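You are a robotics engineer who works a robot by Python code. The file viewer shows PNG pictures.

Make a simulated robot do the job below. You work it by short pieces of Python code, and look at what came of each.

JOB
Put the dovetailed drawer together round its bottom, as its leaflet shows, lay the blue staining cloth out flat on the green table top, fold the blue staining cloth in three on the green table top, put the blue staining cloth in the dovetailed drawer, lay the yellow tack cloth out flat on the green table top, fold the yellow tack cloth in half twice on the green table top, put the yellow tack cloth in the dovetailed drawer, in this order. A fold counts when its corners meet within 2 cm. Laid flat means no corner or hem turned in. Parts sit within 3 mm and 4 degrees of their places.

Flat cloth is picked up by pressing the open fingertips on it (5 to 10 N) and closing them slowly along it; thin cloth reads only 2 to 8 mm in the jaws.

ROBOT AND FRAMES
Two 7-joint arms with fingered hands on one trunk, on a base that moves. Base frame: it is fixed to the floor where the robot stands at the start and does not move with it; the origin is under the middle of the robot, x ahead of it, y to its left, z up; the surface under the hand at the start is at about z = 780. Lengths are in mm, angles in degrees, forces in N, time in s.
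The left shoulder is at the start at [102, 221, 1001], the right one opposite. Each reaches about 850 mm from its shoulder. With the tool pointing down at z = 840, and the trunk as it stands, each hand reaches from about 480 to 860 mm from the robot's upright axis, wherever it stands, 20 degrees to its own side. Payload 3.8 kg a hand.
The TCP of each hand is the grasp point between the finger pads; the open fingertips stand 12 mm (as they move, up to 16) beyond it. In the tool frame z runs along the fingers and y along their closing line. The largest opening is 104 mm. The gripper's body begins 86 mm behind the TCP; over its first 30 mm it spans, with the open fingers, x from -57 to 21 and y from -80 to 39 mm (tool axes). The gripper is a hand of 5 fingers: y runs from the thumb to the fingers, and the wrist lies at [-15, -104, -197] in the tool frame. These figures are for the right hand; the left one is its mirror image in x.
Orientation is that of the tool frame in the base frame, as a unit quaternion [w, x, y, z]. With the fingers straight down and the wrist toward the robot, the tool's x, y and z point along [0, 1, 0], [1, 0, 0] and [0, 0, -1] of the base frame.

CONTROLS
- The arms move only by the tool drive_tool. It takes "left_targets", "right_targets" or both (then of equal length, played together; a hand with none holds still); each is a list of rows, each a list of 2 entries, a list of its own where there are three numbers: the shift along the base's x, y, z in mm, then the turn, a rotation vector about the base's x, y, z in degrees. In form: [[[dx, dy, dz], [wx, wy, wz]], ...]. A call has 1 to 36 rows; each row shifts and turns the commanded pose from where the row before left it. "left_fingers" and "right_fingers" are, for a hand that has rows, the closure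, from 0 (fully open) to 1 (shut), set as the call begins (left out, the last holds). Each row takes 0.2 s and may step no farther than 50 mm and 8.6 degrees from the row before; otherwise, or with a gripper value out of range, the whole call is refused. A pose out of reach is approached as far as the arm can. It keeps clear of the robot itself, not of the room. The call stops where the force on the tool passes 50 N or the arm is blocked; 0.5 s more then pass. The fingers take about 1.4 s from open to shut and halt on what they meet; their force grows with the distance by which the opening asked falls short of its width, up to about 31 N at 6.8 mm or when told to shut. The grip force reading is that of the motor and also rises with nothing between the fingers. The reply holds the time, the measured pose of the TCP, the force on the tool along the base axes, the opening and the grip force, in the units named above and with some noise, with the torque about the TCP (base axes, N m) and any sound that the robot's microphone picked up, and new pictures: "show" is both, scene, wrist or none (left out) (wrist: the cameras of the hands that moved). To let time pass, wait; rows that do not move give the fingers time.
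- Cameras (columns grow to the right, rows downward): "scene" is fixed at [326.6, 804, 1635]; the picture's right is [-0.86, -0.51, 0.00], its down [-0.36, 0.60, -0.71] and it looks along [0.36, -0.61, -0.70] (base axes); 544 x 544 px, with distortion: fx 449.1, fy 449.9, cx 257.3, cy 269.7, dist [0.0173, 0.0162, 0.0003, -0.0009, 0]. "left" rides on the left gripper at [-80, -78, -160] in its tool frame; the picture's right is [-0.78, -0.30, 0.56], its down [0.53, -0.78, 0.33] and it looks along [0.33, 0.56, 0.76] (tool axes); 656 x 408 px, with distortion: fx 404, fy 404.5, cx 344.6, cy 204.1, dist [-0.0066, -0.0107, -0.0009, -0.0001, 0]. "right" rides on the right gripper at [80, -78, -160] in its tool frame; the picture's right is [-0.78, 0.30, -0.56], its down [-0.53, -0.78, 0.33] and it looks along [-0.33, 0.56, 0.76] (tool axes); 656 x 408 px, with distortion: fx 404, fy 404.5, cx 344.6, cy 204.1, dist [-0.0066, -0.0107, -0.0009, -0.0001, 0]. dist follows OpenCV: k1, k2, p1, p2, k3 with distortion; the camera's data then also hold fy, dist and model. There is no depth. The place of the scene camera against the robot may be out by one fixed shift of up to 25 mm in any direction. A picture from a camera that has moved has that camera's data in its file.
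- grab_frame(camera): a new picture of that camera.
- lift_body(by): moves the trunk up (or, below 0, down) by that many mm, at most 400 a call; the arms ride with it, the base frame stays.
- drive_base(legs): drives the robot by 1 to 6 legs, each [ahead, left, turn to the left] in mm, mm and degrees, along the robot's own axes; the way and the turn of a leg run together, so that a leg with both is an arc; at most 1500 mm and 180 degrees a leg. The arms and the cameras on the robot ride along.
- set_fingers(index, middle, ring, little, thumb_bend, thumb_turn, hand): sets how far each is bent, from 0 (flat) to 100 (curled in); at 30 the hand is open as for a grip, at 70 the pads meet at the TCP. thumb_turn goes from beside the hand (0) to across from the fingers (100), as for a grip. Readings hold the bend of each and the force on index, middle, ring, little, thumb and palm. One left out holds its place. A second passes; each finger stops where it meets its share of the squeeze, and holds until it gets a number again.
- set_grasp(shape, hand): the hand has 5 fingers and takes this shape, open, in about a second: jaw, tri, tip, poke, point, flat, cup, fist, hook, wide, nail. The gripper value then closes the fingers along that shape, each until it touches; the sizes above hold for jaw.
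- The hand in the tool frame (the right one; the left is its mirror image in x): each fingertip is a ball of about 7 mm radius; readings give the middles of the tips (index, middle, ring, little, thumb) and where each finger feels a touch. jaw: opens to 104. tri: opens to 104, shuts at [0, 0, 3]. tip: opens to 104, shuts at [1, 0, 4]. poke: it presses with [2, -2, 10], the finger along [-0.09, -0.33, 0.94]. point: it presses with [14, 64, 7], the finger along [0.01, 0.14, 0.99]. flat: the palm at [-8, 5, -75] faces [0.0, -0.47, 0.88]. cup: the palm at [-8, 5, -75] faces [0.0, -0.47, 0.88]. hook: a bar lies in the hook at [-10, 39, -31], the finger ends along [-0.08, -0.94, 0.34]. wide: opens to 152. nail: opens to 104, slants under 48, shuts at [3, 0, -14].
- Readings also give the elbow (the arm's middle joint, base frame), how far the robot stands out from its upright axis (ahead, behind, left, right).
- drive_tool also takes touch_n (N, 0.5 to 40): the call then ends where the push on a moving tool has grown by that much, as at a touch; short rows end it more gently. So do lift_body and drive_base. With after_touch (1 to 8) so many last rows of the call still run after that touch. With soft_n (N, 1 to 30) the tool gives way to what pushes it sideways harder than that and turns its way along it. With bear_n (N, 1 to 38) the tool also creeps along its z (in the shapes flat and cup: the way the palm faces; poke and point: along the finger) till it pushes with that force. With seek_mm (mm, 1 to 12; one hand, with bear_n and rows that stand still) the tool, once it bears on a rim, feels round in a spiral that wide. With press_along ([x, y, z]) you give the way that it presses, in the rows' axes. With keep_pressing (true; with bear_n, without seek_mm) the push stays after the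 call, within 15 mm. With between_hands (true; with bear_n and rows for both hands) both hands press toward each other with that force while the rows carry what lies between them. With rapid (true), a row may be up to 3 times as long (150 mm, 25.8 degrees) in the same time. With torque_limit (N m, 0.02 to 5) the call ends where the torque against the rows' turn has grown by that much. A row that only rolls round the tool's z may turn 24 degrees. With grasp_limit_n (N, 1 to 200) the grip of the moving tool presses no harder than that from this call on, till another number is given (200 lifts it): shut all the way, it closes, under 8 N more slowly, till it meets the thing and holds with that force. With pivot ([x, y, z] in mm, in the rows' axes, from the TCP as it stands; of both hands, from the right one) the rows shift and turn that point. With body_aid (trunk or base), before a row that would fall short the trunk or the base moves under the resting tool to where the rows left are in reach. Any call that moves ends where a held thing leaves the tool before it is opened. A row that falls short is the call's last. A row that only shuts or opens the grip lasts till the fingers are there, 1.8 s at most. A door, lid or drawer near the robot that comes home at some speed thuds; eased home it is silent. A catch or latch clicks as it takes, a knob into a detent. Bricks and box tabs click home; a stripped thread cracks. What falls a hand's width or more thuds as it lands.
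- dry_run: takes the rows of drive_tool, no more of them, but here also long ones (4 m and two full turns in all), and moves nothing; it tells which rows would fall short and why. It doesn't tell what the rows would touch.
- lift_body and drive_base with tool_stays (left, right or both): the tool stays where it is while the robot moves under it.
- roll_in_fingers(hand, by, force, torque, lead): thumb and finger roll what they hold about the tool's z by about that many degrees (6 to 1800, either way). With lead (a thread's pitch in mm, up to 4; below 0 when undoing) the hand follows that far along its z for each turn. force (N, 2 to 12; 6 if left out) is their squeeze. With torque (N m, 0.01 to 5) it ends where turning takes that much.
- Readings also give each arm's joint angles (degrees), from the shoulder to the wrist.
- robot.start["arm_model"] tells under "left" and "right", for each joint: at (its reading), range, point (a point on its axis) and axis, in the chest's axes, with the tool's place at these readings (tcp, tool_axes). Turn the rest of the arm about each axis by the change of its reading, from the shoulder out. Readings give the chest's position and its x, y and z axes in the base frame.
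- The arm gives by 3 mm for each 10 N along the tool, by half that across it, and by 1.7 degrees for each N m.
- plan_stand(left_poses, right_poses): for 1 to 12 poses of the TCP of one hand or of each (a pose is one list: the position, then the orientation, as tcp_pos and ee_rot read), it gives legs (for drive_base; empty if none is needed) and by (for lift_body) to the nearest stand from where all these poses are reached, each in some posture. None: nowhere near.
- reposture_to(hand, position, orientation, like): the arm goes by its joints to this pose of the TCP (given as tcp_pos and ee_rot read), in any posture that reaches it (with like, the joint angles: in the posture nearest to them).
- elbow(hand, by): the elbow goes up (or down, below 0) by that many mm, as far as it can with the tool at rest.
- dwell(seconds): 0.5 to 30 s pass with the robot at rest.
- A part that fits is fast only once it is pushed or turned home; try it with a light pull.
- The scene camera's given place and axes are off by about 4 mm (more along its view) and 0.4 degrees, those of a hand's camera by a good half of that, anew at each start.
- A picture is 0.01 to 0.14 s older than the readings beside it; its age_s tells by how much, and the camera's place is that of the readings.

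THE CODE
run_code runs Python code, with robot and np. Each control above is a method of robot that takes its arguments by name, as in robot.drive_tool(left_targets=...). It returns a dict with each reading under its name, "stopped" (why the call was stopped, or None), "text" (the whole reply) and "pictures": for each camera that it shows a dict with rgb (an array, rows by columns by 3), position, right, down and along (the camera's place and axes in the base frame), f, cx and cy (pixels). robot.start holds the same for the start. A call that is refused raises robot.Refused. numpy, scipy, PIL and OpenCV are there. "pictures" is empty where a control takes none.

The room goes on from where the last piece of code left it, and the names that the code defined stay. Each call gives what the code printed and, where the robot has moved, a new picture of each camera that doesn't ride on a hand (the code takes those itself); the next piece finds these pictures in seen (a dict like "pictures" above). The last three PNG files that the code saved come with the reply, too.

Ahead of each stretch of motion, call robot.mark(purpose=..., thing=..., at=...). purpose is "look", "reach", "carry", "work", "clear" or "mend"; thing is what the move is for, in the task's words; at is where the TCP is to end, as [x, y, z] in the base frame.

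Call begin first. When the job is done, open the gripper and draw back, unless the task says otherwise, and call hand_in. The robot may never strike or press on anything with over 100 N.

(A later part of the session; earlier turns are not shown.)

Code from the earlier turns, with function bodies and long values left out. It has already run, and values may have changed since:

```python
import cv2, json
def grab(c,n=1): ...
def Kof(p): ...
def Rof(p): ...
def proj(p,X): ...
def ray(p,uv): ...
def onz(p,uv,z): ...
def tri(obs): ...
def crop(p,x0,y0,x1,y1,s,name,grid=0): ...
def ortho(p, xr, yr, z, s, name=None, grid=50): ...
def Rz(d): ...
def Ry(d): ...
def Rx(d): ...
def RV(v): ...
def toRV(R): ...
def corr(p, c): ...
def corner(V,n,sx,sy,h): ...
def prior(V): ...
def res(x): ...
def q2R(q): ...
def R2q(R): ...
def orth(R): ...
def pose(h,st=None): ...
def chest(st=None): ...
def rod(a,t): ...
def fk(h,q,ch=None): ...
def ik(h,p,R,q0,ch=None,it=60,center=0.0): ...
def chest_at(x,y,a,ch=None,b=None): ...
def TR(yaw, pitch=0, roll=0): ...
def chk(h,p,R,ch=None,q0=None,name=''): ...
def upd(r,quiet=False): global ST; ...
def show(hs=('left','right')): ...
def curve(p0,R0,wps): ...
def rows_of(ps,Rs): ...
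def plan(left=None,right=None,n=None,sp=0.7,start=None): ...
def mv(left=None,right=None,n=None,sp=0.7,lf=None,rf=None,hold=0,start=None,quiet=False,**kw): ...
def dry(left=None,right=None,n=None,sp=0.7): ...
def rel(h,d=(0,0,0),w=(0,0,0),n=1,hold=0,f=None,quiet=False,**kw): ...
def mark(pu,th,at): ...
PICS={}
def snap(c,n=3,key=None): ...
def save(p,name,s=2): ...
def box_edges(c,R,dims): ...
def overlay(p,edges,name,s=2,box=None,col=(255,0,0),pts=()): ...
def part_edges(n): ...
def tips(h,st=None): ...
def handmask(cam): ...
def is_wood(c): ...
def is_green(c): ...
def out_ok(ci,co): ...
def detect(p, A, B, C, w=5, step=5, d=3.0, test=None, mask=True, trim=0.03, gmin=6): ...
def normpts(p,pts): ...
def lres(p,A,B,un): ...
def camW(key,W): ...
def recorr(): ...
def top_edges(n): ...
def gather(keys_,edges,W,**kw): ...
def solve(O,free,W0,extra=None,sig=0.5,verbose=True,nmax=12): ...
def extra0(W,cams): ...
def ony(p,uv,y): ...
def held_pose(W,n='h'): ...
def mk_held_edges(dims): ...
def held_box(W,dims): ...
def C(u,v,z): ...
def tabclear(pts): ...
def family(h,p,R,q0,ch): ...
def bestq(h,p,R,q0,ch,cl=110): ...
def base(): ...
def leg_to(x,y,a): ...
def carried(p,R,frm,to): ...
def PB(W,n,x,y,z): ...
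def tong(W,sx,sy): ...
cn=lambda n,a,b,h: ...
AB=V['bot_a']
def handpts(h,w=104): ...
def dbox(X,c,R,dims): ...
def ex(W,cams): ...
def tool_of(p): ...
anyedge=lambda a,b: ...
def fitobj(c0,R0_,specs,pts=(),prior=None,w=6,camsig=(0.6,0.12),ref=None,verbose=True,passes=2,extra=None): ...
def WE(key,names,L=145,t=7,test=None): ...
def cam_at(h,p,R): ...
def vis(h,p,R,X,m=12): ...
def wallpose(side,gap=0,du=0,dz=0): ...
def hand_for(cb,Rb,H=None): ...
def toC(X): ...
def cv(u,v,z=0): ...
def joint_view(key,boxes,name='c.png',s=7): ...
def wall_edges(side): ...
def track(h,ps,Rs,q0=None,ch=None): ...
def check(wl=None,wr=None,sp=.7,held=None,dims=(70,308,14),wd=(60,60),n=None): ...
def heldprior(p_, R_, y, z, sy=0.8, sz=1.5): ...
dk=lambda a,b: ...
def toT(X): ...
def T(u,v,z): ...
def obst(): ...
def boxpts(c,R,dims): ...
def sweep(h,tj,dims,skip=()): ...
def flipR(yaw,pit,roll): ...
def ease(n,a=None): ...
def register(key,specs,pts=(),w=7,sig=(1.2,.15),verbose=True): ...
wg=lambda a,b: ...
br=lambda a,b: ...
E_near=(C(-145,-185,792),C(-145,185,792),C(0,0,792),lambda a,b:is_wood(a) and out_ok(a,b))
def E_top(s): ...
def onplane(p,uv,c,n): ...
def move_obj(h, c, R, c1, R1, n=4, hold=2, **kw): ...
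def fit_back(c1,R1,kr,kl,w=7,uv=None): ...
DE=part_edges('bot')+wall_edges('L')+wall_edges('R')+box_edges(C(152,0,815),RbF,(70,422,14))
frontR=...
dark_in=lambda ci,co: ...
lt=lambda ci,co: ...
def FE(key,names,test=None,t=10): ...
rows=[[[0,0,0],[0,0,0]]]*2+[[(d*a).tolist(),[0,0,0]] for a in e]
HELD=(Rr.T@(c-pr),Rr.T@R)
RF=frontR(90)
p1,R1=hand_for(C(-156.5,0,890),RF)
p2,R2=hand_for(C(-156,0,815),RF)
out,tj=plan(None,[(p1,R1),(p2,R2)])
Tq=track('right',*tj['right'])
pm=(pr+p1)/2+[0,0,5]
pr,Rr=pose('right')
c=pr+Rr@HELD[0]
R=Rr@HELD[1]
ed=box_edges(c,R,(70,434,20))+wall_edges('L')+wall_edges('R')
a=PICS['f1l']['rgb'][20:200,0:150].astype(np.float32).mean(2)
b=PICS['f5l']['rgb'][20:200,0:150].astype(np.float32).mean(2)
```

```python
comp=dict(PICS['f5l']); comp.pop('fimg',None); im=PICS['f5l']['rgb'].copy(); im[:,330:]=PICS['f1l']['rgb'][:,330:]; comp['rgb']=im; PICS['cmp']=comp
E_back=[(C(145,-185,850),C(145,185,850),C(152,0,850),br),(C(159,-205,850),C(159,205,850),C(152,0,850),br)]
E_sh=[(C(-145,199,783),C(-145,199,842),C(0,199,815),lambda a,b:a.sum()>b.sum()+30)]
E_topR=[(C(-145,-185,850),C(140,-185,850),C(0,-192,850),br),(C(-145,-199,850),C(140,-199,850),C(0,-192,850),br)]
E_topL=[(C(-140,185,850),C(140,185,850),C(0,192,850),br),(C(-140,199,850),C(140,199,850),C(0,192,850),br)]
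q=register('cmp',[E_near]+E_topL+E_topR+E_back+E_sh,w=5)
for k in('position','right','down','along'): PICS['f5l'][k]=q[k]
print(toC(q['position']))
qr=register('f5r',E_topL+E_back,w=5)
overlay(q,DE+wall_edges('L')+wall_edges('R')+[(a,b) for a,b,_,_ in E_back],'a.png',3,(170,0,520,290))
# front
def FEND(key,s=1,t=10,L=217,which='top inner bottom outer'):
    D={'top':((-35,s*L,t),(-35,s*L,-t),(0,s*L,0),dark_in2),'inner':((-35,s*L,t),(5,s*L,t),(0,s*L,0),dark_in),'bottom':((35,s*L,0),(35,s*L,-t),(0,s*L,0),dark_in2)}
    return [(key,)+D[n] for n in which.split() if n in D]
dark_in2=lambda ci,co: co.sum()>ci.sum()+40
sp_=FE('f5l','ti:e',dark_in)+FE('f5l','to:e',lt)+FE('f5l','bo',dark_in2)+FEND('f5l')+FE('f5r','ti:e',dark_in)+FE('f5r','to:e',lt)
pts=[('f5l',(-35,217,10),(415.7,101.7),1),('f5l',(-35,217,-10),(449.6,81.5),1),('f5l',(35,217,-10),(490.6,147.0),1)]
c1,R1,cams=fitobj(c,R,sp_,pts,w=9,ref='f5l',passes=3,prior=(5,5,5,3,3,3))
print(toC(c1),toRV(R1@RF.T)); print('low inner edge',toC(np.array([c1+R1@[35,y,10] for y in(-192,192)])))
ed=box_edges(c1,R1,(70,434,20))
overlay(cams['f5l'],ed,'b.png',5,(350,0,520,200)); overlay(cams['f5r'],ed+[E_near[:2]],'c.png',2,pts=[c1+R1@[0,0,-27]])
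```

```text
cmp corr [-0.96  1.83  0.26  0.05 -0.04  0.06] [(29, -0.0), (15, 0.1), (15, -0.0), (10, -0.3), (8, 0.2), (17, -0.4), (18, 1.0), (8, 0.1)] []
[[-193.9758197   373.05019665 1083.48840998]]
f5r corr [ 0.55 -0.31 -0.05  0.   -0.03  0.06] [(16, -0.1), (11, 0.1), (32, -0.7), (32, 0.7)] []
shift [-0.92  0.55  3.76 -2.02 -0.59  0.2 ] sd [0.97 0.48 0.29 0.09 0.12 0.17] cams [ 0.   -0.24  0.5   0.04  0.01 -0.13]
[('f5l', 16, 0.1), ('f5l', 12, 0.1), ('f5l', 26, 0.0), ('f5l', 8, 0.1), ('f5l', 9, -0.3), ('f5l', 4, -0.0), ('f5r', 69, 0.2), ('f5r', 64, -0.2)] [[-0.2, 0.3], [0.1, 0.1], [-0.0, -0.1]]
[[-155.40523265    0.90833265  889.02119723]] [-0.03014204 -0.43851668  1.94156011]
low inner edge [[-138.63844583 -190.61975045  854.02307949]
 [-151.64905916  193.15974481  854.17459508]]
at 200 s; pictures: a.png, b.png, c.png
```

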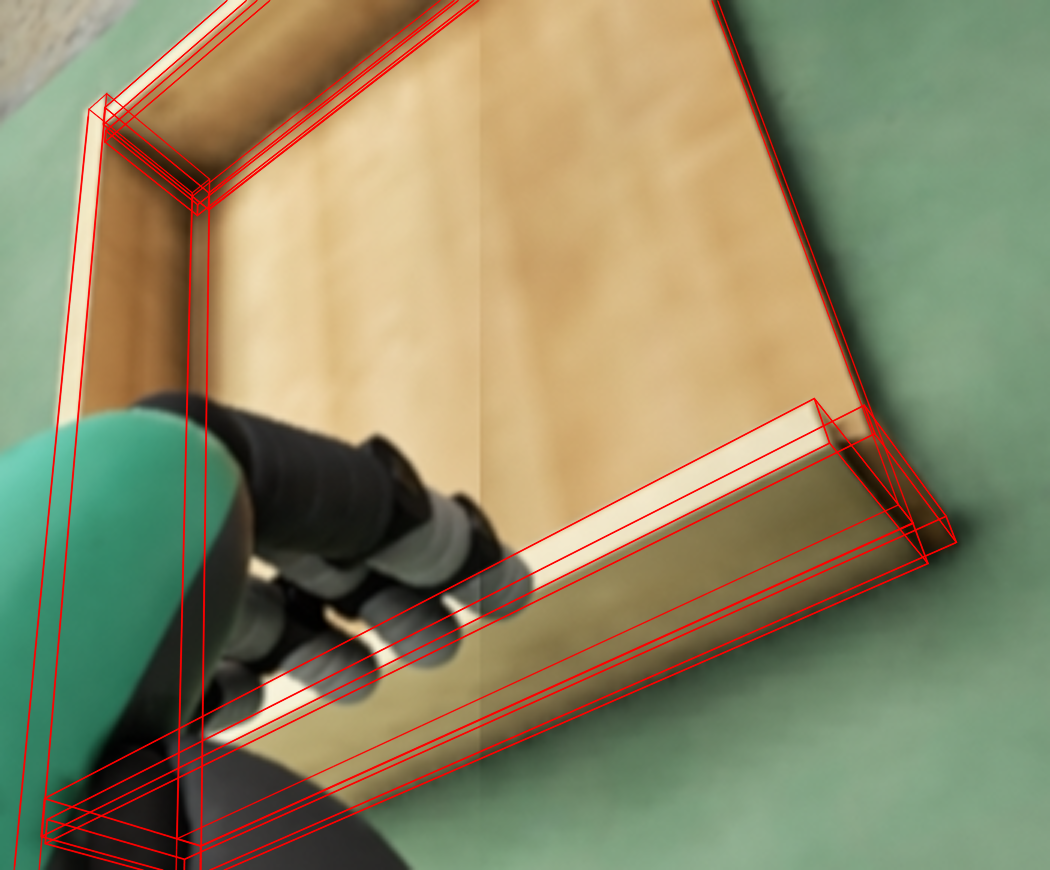

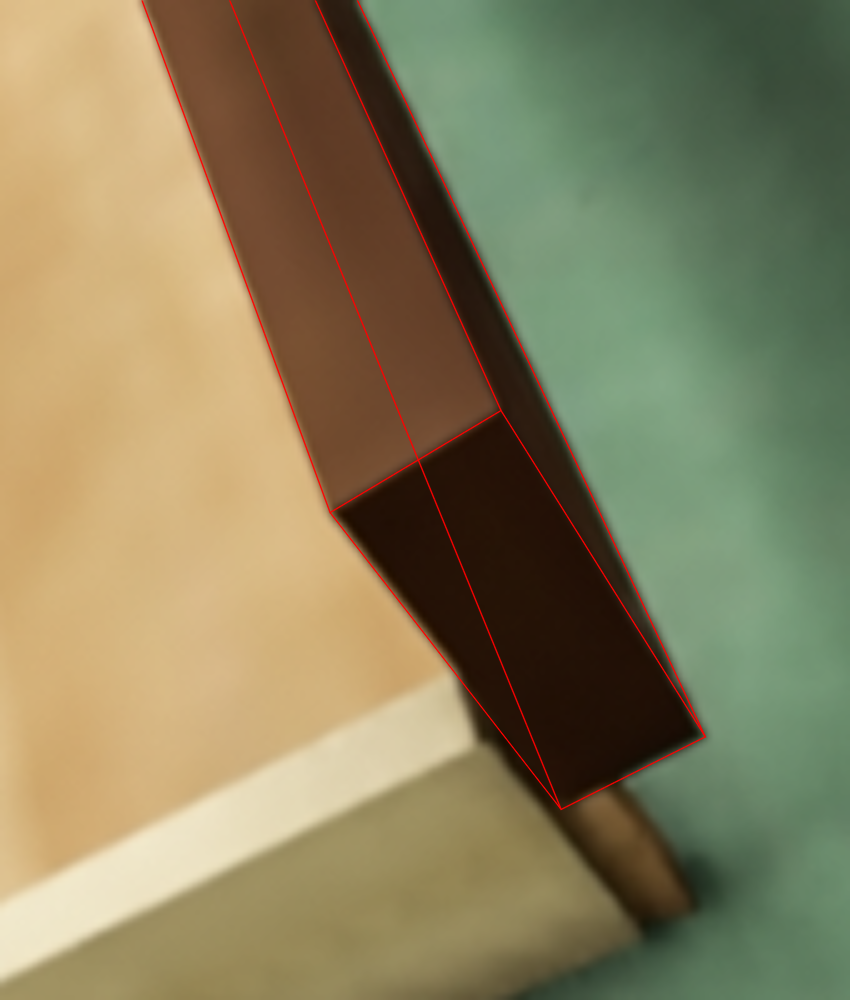

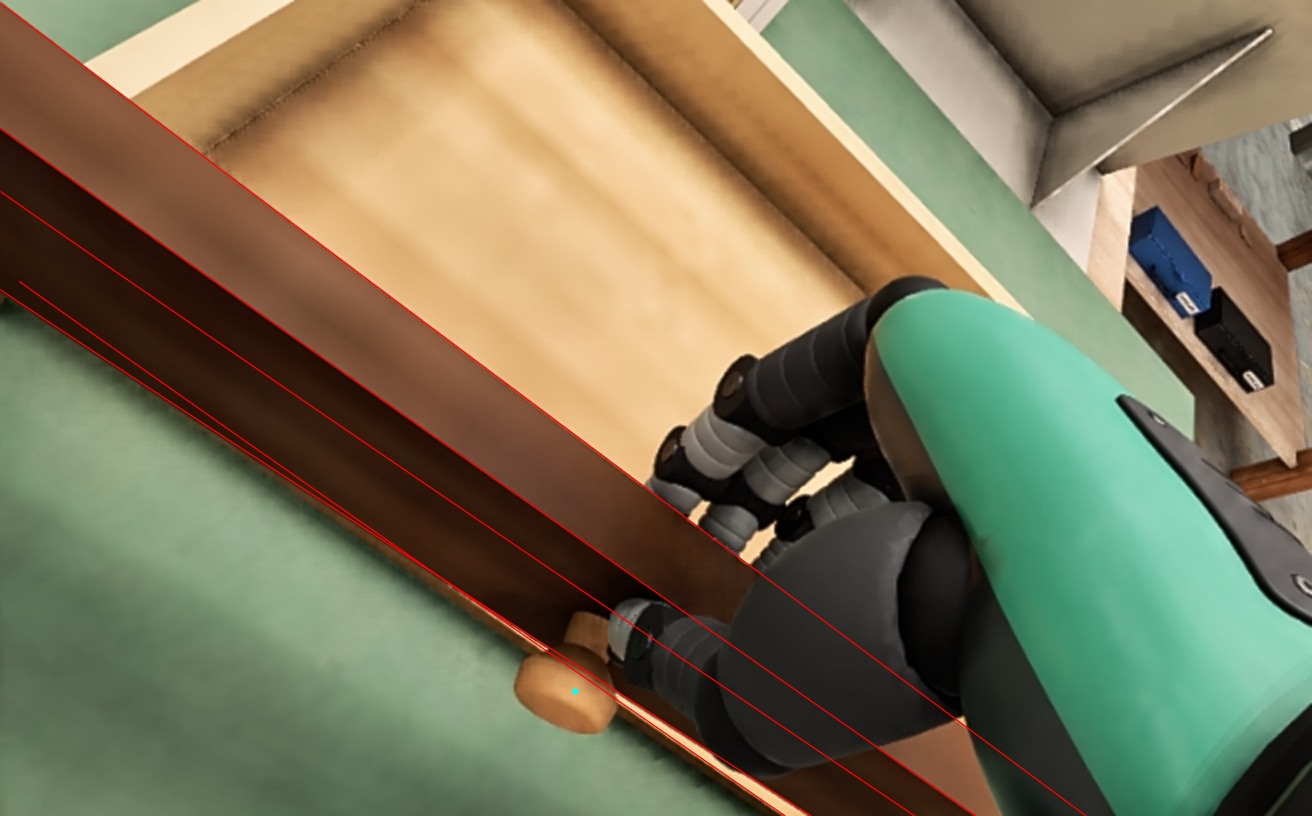

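```python
c5,R5=c1,R1
for kk in ('f3l','f4l','f2l'):
    for k in('position','right','down','along'): PICS[kk][k]=q[k]
E_topL2=[(C(60,185,850),C(143,185,850),C(0,192,850),br),(C(60,199,850),C(143,199,850),C(0,192,850),br)]
q3=register('f3r',E_topL2+E_back,w=6); q4=register('f4r',E_topL2+E_back,w=6)
crop(PICS['f3l'],235,215,300,270,12,'a.png',10); crop(PICS['f4r'],240,290,330,380,9,'b.png',10); crop(PICS['f4l'],220,20,290,80,10,'c.png',10)
```

```text
f3r corr [-0.31 -0.66 -0.25  0.01 -0.09  0.06] [(13, -0.0), (7, 0.0), (45, -2.1), (41, 0.3)] []
f4r corr [ 0.36 -0.95 -0.2   0.06 -0.03  0.05] [(15, -0.1), (8, 0.1), (44, -2.0), (42, 0.2)] []
at 200 s; pictures: a.png, b.png, c.png
```

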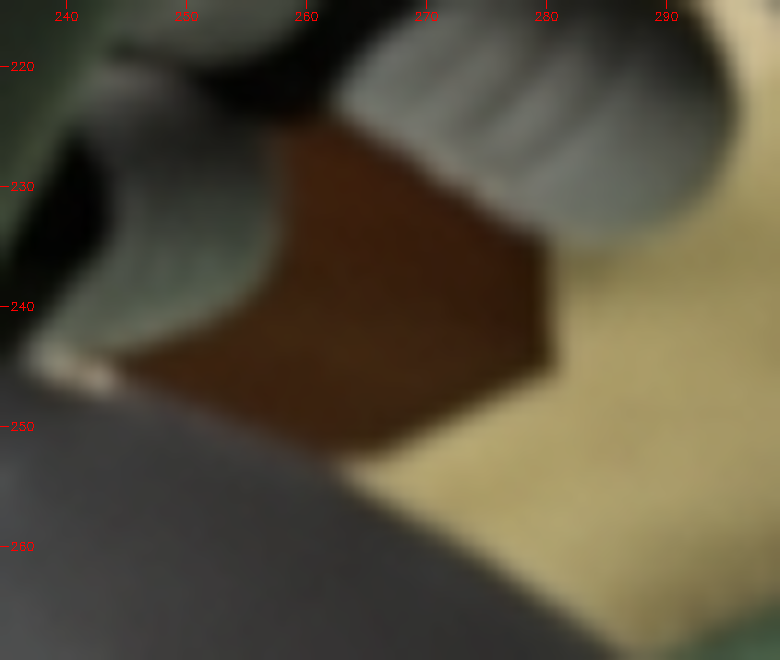

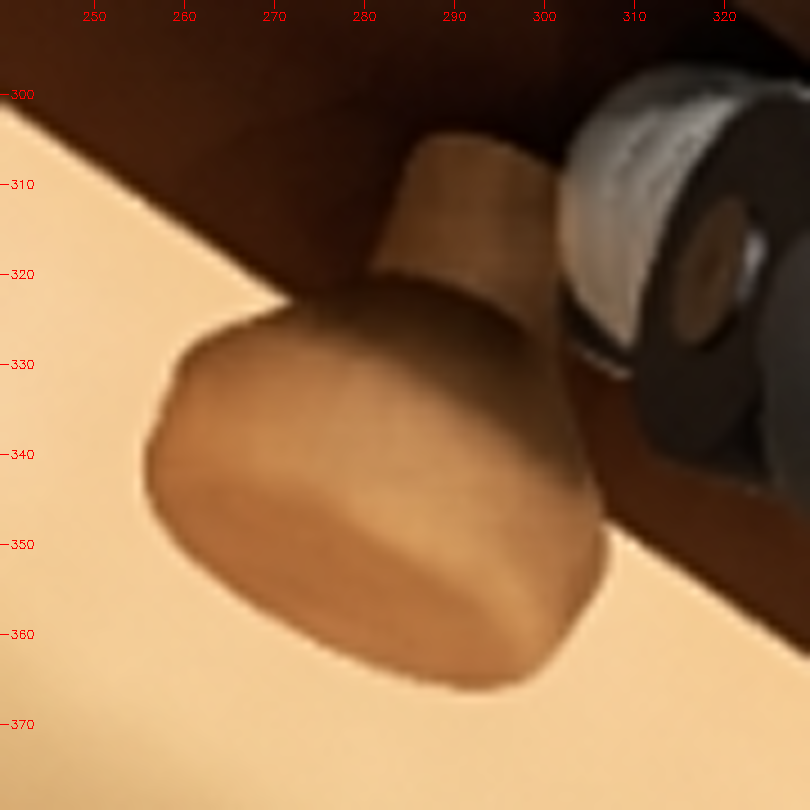

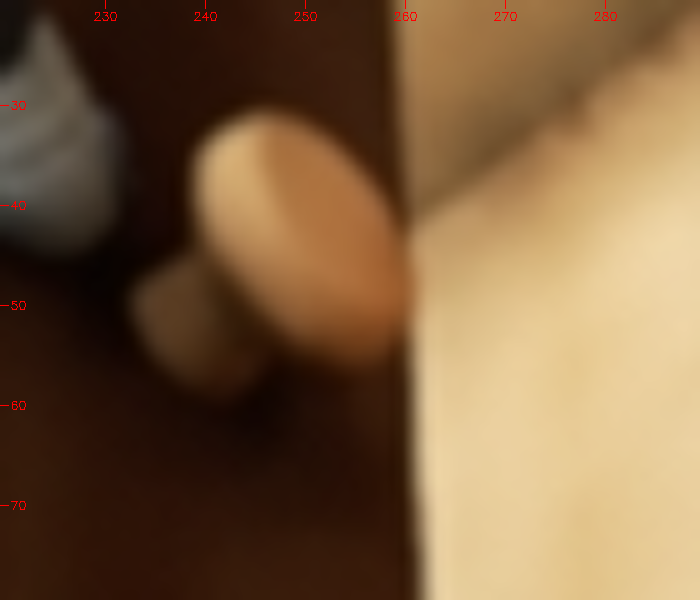

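```python
X,e_=tri([(PICS['f4l'],(249.9,43.2)),(PICS['f4r'],(281.5,344.0))]); print('knob head f4',toC(X),e_)
Xk=onz(PICS['f3r'],(287.5,346),885.0); print('f3r',toC(Xk))
print('f2l knob z885',toC(onz(PICS['f2l'],(256.2,48.0),885.0)),toC(onz(PICS['f2l'],(256.2,48.0),886.5)))
print('end corners',toC(onz(PICS['f3l'],(281.2,245.5),850)),toC(onz(PICS['f3l'],(264.3,253.5),850)))
# knob now
for zz in (889,890.5): print('f5r',toC(onz(PICS['f5r'],(282.7,344.2),zz)))
print(toC(c5+R5@[0,0,-28.5]))
```

```text
knob head f4 [[ -0.37865052   0.83986161 896.45277568]] [array([-0.1,  0.1]), array([-0.1,  0.3])]
f3r [[  0.04365316  -2.24925624 885.        ]]
f2l knob z885 [[  1.94559012  -5.3582206  885.        ]] [[  0.46498924  -2.49854418 886.5       ]]
end corners [[ 12.22686867 213.94289095 850.        ]] [[ 32.1174638  213.90679659 850.        ]]
f5r [[-183.90791423    2.37084485  889.        ]]
f5r [[-184.38390848    2.94211461  890.5       ]]
[[-183.88803632   -0.05718445  888.80285809]]
at 200 s; pictures: none, as the robot has not moved
```

```python
LH=215.4
c=c5+R5@[0,217-LH,0]; R=R5
tgt=C(-155.8,0,886.5)
p_,R_=pose('right'); mark('carry','drawer front',p_+tgt-c)
move_obj('right',c,R,tgt,RF,n=4,hold=3)
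def measF(k,c0,R0):
    snap('left',4,k+'l'); snap('right',4,k+'r')
    a=PICS['f5l']['rgb'][20:140,170:300].astype(np.float32).mean(2); b=PICS[k+'l']['rgb'][20:140,170:300].astype(np.float32).mean(2); print('img shift',np.round(cv2.phaseCorrelate(a,b)[0],2))
    for kk in('position','right','down','along'): PICS[k+'l'][kk]=q[kk]
    register(k+'r',E_topL+E_back,w=5)
    sp_=FE(k+'l','ti:e',dark_in)+FE(k+'l','to:e',lt)+FE(k+'l','bo',dark_in2)+FEND(k+'l',L=LH)+FE(k+'r','ti:e',dark_in)+FE(k+'r','to:e',lt)
    c1,R1,cams=fitobj(c0,R0,sp_,w=6,ref=k+'l',passes=3,prior=(3,3,3,2,2,2))
    print('centre',toC(c1).round(1),'rot',(Rz(-AB)@toRV(R1@RF.T)).round(2)); print('low inner edge',toC(np.array([c1+R1@[35,y,10] for y in(-192,192)])).round(1))
    ed=box_edges(c1,R1,(70,2*LH,20))
    overlay(cams[k+'l'],ed,'b.png',5,(350,0,520,200)); overlay(cams[k+'r'],ed+[E_near[:2]],'c.png',2,pts=[c1+R1@[0,0,-28.5]])
    return c1,R1
c,R=measF('f6',tgt,RF)
```

```text
t 201.3 stopped: None base [34.6, -376.6, -7.9] []
  r [ 451.  -432.2  916.3] z [ 0.013  0.004 -1.   ] y [ 0.999 -0.05   0.013] F [-0.4, -0.4, -3.6] M [0.03, 0.01, -0.02] w 11.1 g 31.0 ff [14.8, 9.0, 5.3, 0.2, 29.5, 0.0] q [120, 30, -77, 131, 71, -101, 92]
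img shift [0.57 0.02]
f6r corr [ 0.8   0.28  0.57 -0.04  0.03  0.02] [(15, -0.0), (8, 0.0), (33, -0.6), (34, 0.6)] []
shift [-0.42  0.24  1.28 -0.37 -0.13  0.34] sd [0.96 0.51 0.32 0.1  0.13 0.18] cams [-0.08 -0.13  0.48  0.04  0.01 -0.17]
[('f6l', 17, 0.1), ('f6l', 14, 0.1), ('f6l', 26, 0.1), ('f6l', 8, 0.1), ('f6l', 9, -0.3), ('f6l', 3, -0.0), ('f6r', 69, 0.2), ('f6r', 65, -0.2)] []
centre [[-154.5    0.2  886.9]] rot [ 0.34 -0.13  0.37]
low inner edge [[-143.2 -191.5  850.8]
 [-145.7  192.5  853.1]]
at 201 s; pictures: scene, b.png, c.png
```

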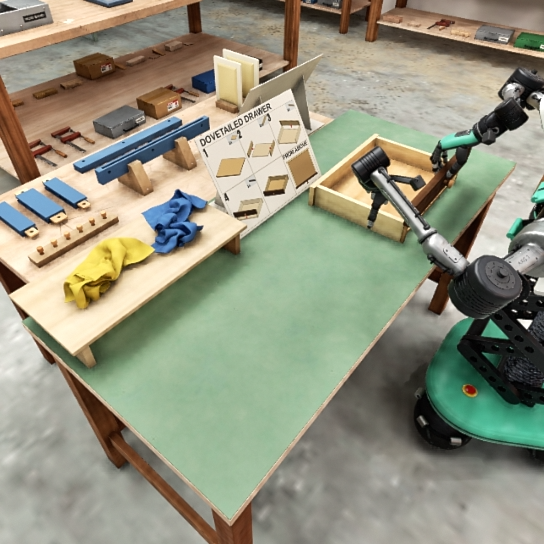

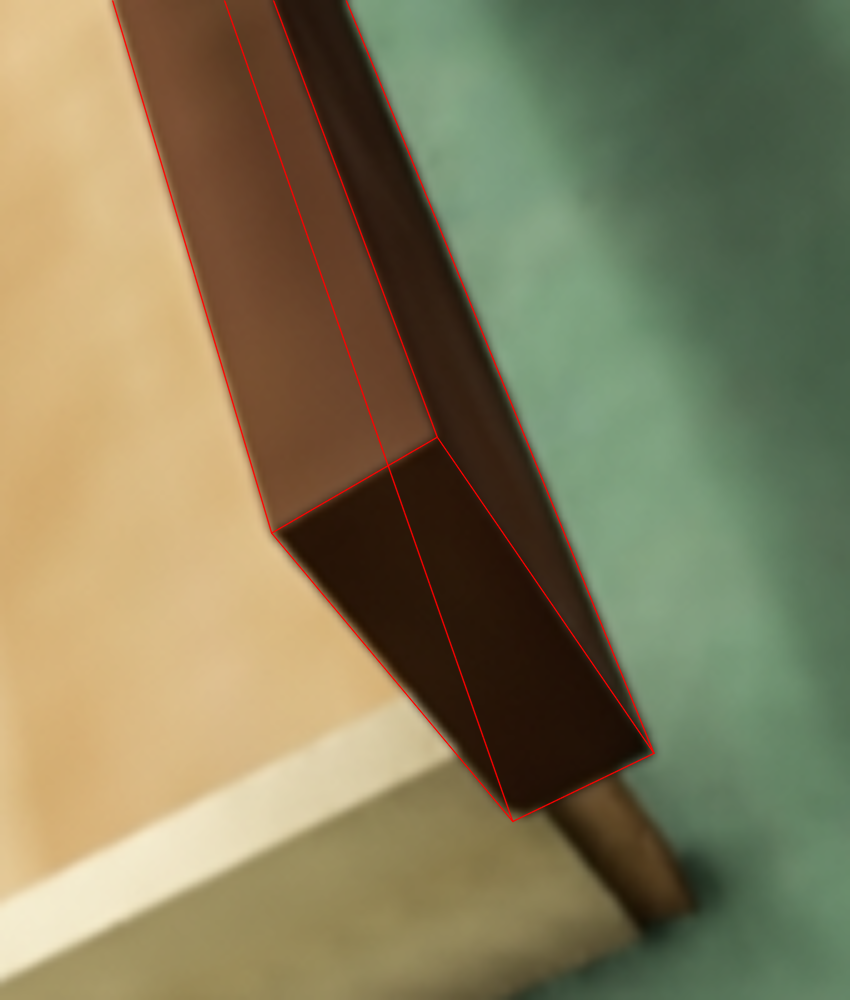

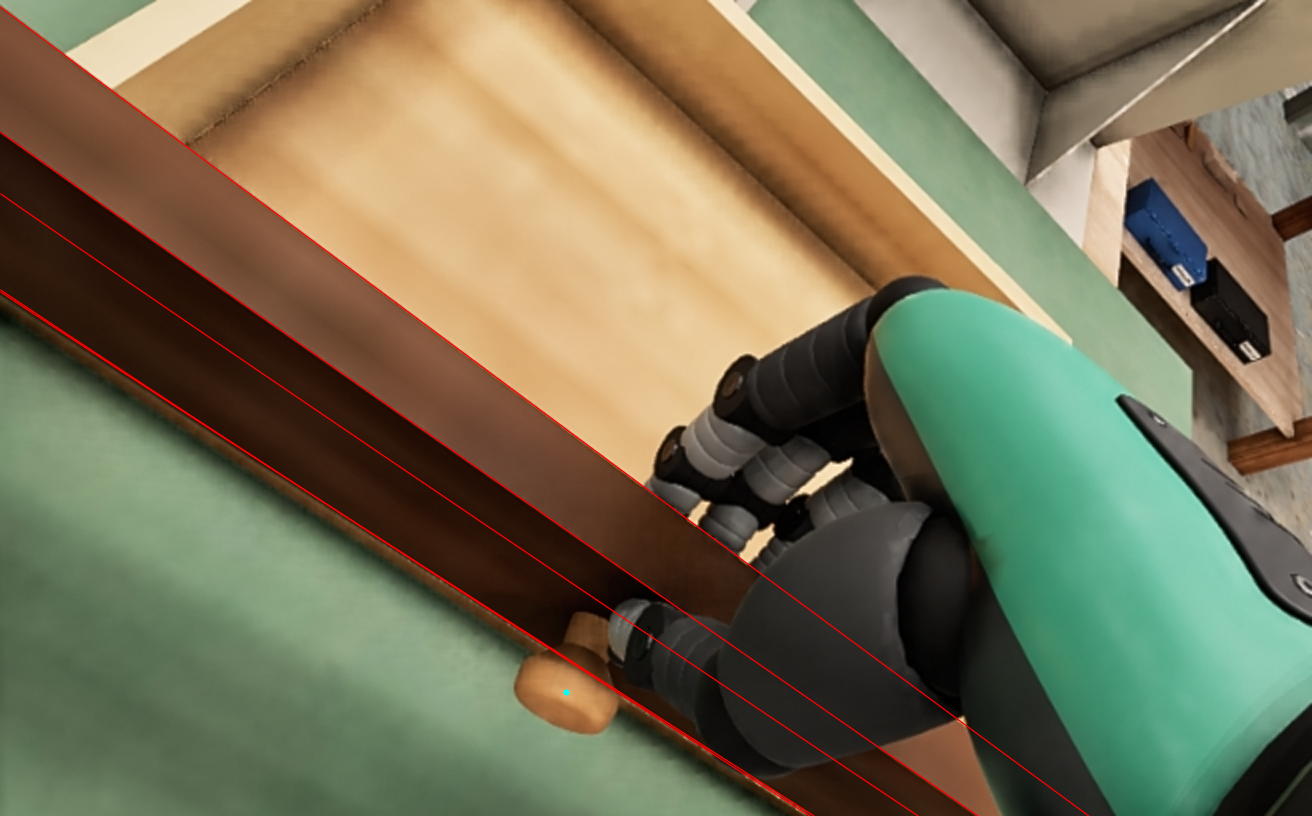

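```python
c=c+cv(0.3,0,0)
tgt=C(-155.8,0,886.5)
move_obj('right',c,R,tgt,RF,n=2,hold=0)
p_,R_=pose('right'); mark('work','drawer front',p_-[0,0,71])
r=rel('right',(0,0,-24),n=8,hold=0,touch_n=4)
print(r['text'][:300])
c,R=measF('f7',tgt+[0,0,pose('right')[0][2]-p_[2]],RF)
```

```text
t 202.2 stopped: None base [34.6, -376.6, -7.9] []
  r [ 450.  -431.4  915.4] z [ 0.008 -0.009 -1.   ] y [ 0.998 -0.056  0.009] F [-0.1, -0.4, -3.4] M [0.0, -0.02, 0.03] w 11.1 g 31.1 ff [14.8, 9.0, 5.4, 0.2, 29.4, 0.0] q [120, 29, -77, 131, 72, -102, 93]
t 204.3 stopped: stopped in row 8 (right hand): the force on the tool changed by as much as was asked; the commanded pose now lies on the row's line, as far along as the tool got base [34.6, -376.6, -7.9] []
  r [ 450.5 -432.6  897.4] z [ 0.008 -0.006 -1.   ] y [ 0.998 -0.057  0.009] F [0.1, -2.8, -3.6] M [0.02, -0.04, 0.04] w 11.1 g 30.7 ff [14.8, 8.8, 5.3, 1.3, 29.5, 0.0] q [118, 30, -79, 132, 69, -101, 94]
time_s: 204.3
left_tcp_pos: [547.1, -137.5, 930.2]
left_ee_rot: [0.026, 1.0, 0.018, 0.001]
left_force: [0.3, 0.4, -0.3]
left_ft_torque: [0.01, 0.02, 0.06]
left_width: 86.8
left_finger_force: 0.2
left_shape: jaw
left_bend: [36.0, 36.0, 36.0, 37.0, 37.0, 98.0]
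left_finger forces: [0.0, 0.1, 0.1, 0.0, 
img shift [0.45 0.05]
f7r corr [ 0.63 -0.65 -0.22  0.04 -0.02  0.07] [(8, -0.0), (2, 0.1), (35, -0.7), (38, 0.7)] []
shift [ 0.23 -0.63  0.11 -0.45 -1.17 -0.09] sd [0.97 0.52 0.27 0.08 0.13 0.18] cams [-0.01 -0.18  0.4   0.05  0.02 -0.15]
[('f7l', 20, 0.1), ('f7l', 17, 0.1), ('f7l', 29, 0.0), ('f7l', 7, 0.2), ('f7l', 8, -0.2), ('f7l', 3, -0.1), ('f7r', 64, 0.1), ('f7r', 64, -0.1)] []
centre [[-155.7   -0.6  868.3]] rot [-0.09 -1.17  0.45]
low inner edge [[-143.5 -192.6  833.8]
 [-146.5  191.4  833.2]]
at 204 s; pictures: scene, b.png, c.png
```

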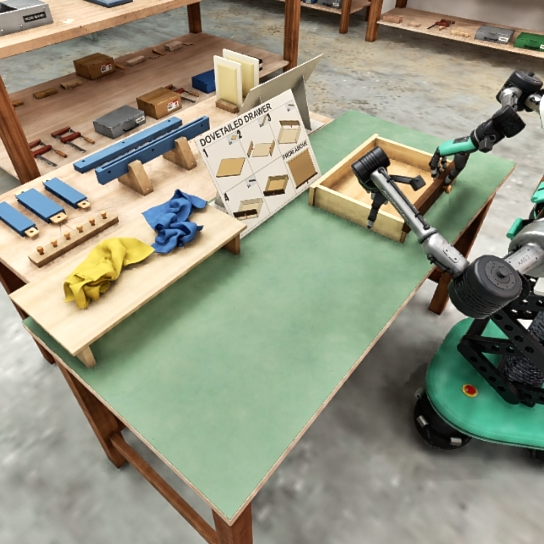

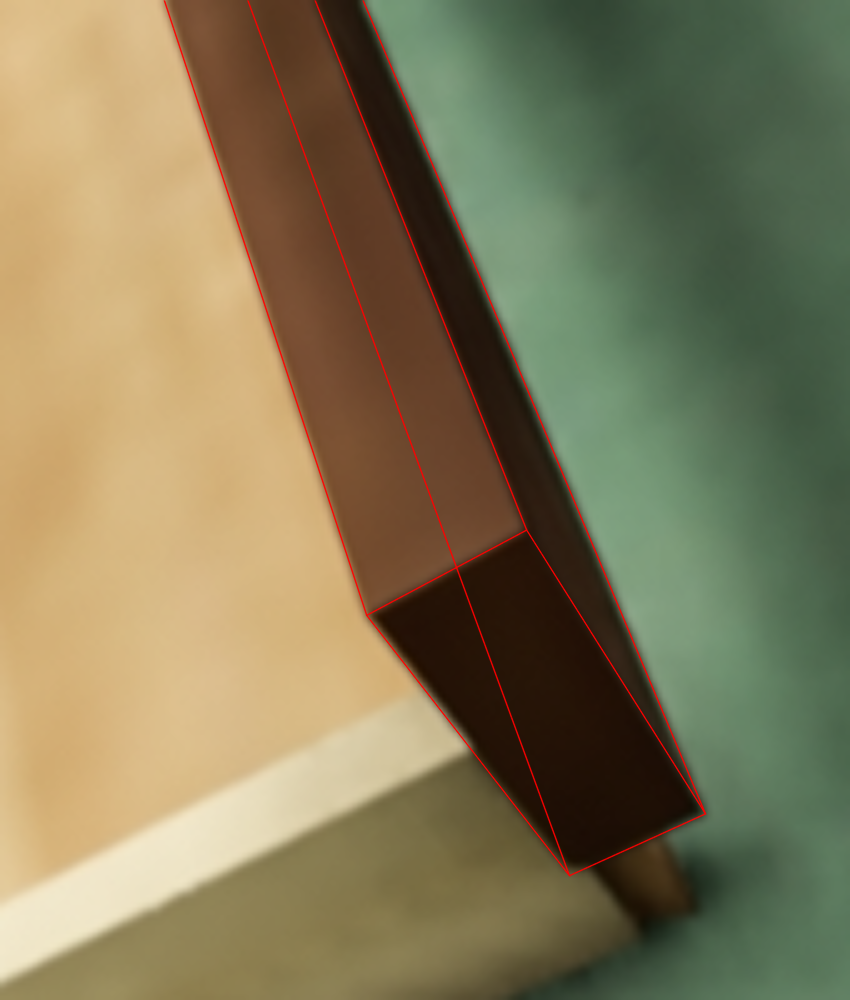

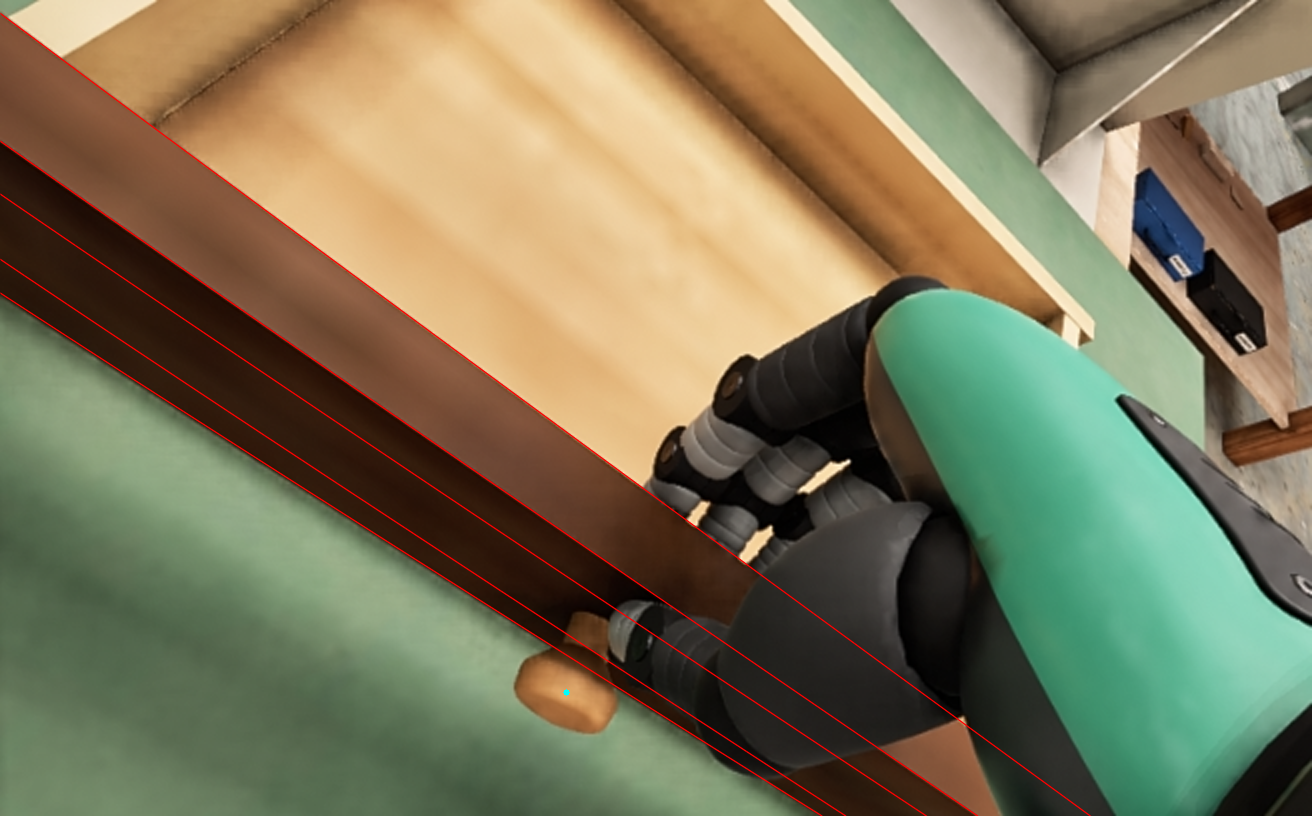

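```python
rows=[[(cv(0,-1.2,0)+[0,0,-3]).tolist(),[0,0,0]]]+[[[0,0,-5],[0,0,0]]]*9+[[[0,0,-3],[0,0,0]]]*5
r=upd(robot.drive_tool(right_targets=rows,touch_n=9),True); show(['right'])
c,R=measF('f8',C(-155.5,-0.8,pose('right')[0][2]-28.8),RF)
```

```text
Traceback (most recent call last):
  File "code107", line 1, in <module>
    rows=[[(cv(0,-1.2,0)+[0,0,-3]).tolist(),[0,0,0]]]+[[[0,0,-5],[0,0,0]]]*9+[[[0,0,-3],[0,0,0]]]*5
           ^^^^^^^^^^^^^^^^^^^^^^^^^^^^^^
AttributeError: 'list' object has no attribute 'tolist'
at 204 s; pictures: none, as the robot has not moved
```

```python
rows=[[cv(0,-1.2,-3),[0,0,0]]]+[[[0,0,-5],[0,0,0]]]*9+[[[0,0,-3],[0,0,0]]]*5
r=upd(robot.drive_tool(right_targets=rows,touch_n=9),True); show(['right'])
c,R=measF('f8',C(-155.5,-0.8,pose('right')[0][2]-28.8),RF)
```

```text
t 205.7 stopped: stopped in row 4 (right hand): the force on the tool changed by as much as was asked; the commanded pose now lies on the row's line, as far along as the tool got base [34.6, -376.6, -7.9] []
  r [ 450.5 -432.9  890.1] z [ 0.015 -0.005 -1.   ] y [ 0.998 -0.058  0.016] F [0.5, 0.3, -3.0] M [-0.01, 0.0, 0.03] w 11.6 g 31.0 ff [15.8, 8.8, 5.2, 0.9, 30.0, 0.0] q [117, 30, -80, 133, 67, -101, 94]
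img shift [0.68 0.06]
f8r corr [ 1.13 -0.22  0.3   0.03  0.08  0.01] [(8, 0.0), (37, -0.9), (37, 0.5)] []
shift [ 0.09 -0.25 -0.3  -0.17 -1.56 -0.41] sd [0.98 0.53 0.27 0.08 0.13 0.19] cams [ 0.06 -0.31  0.48  0.06  0.02 -0.15]
[('f8l', 22, 0.1), ('f8l', 19, 0.1), ('f8l', 30, 0.0), ('f8l', 7, 0.1), ('f8l', 8, -0.2), ('f8l', 3, -0.1), ('f8r', 68, 0.2), ('f8r', 64, -0.2)] []
centre [[-155.8   -1.1  861.2]] rot [-0.41 -1.56  0.17]
low inner edge [[-144.3 -193.3  827.9]
 [-145.4  190.7  825.1]]
at 206 s; pictures: scene, b.png, c.png
```

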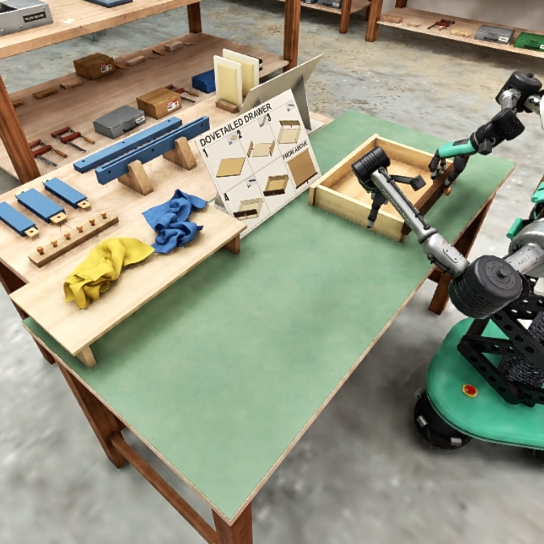

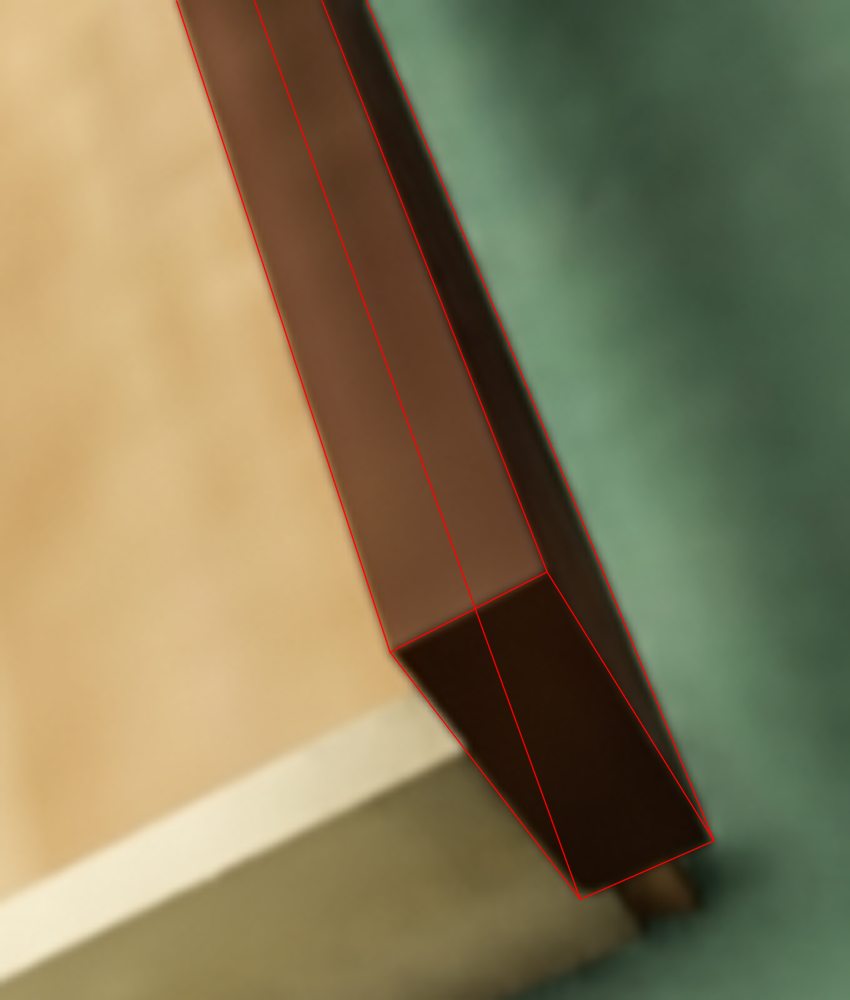

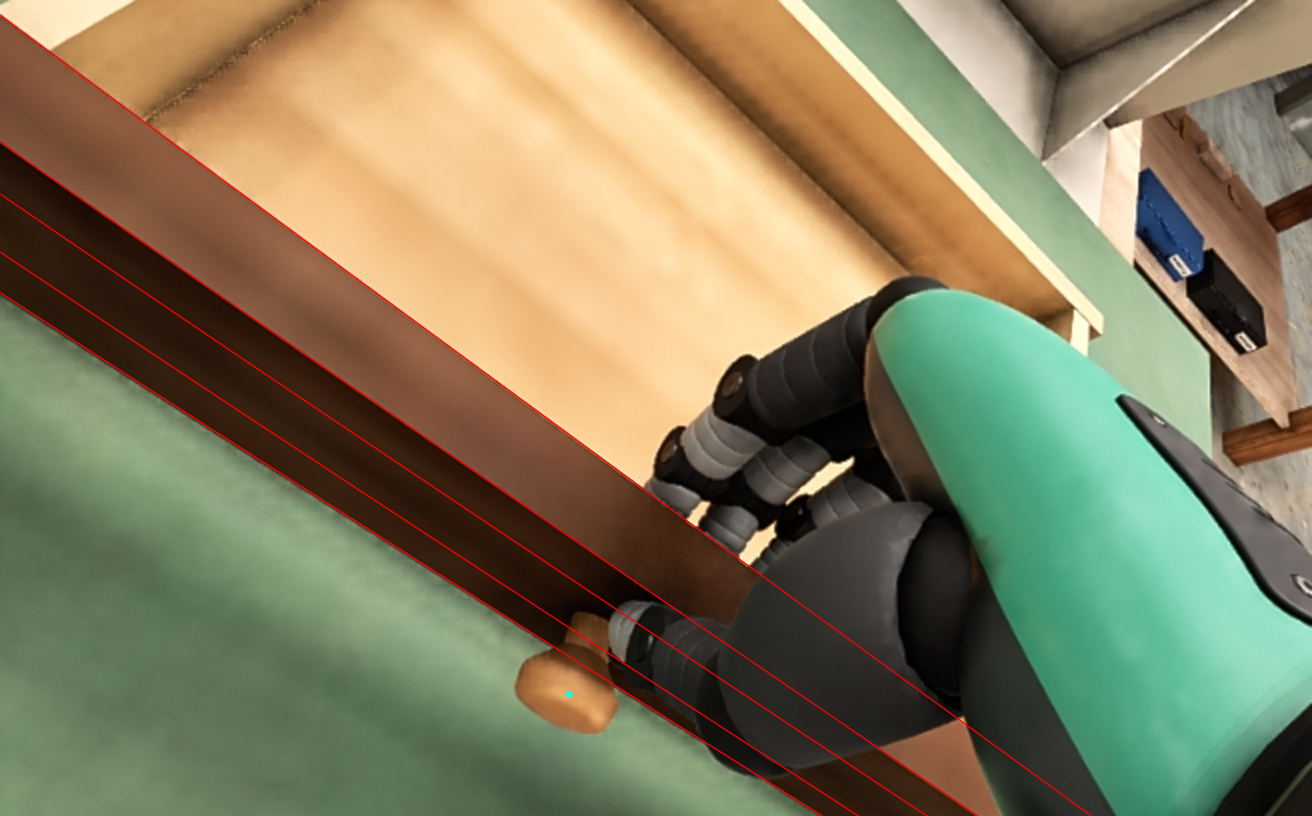

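```python
w=(Rz(AB)@[0.3,1.1,0]).tolist()
rows=[[cv(1.1,-0.2,0),w],[[0,0,0],[0,0,0]]]+[[[0,0,-4],[0,0,0]]]*10+[[[0,0,-3],[0,0,0]]]*5
r=upd(robot.drive_tool(right_targets=rows,touch_n=12),True); show(['right'])
c,R=measF('f9',C(-155.5,-0.8,pose('right')[0][2]-28.8),RF)
```

```text
t 209.8 stopped: stopped in row 17 (right hand): the force on the tool changed by as much as was asked; the commanded pose now lies on the row's line, as far along as the tool got base [34.6, -376.6, -7.9] []
  r [ 450.8 -432.   841.4] z [-0.01   0.005 -1.   ] y [ 0.998 -0.058 -0.01 ] F [-0.3, 0.8, -1.2] M [-0.01, -0.01, 0.05] w 11.5 g 31.5 ff [14.9, 9.1, 4.8, 0.2, 28.9, 0.1] q [112, 31, -85, 134, 60, -98, 96]
img shift [ 0.61 -0.03]
f9r corr [ 0.31 -0.38 -0.02 -0.   -0.04  0.03] [(30, -0.6), (30, 0.7)] []
shift [-6.57  2.54 -3.67  0.25  3.84 -0.73] sd [1.05 0.57 0.28 0.1  0.17 0.21] cams [ 0.7  -1.37  1.02  0.11  0.1  -0.  ]
[('f9l', 26, 0.1), ('f9l', 27, 0.1), ('f9l', 22, -0.2), ('f9l', 6, 0.1), ('f9l', 5, 0.5), ('f9l', 3, -0.4), ('f9r', 60, 0.3), ('f9r', 65, -0.3)] []
centre [[-159.2    1.7  819.2]] rot [-0.73  3.84 -0.25]
low inner edge [[-152.3 -190.7  786.1]
 [-150.8  193.2  781.1]]
at 210 s; pictures: scene, b.png, c.png
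```

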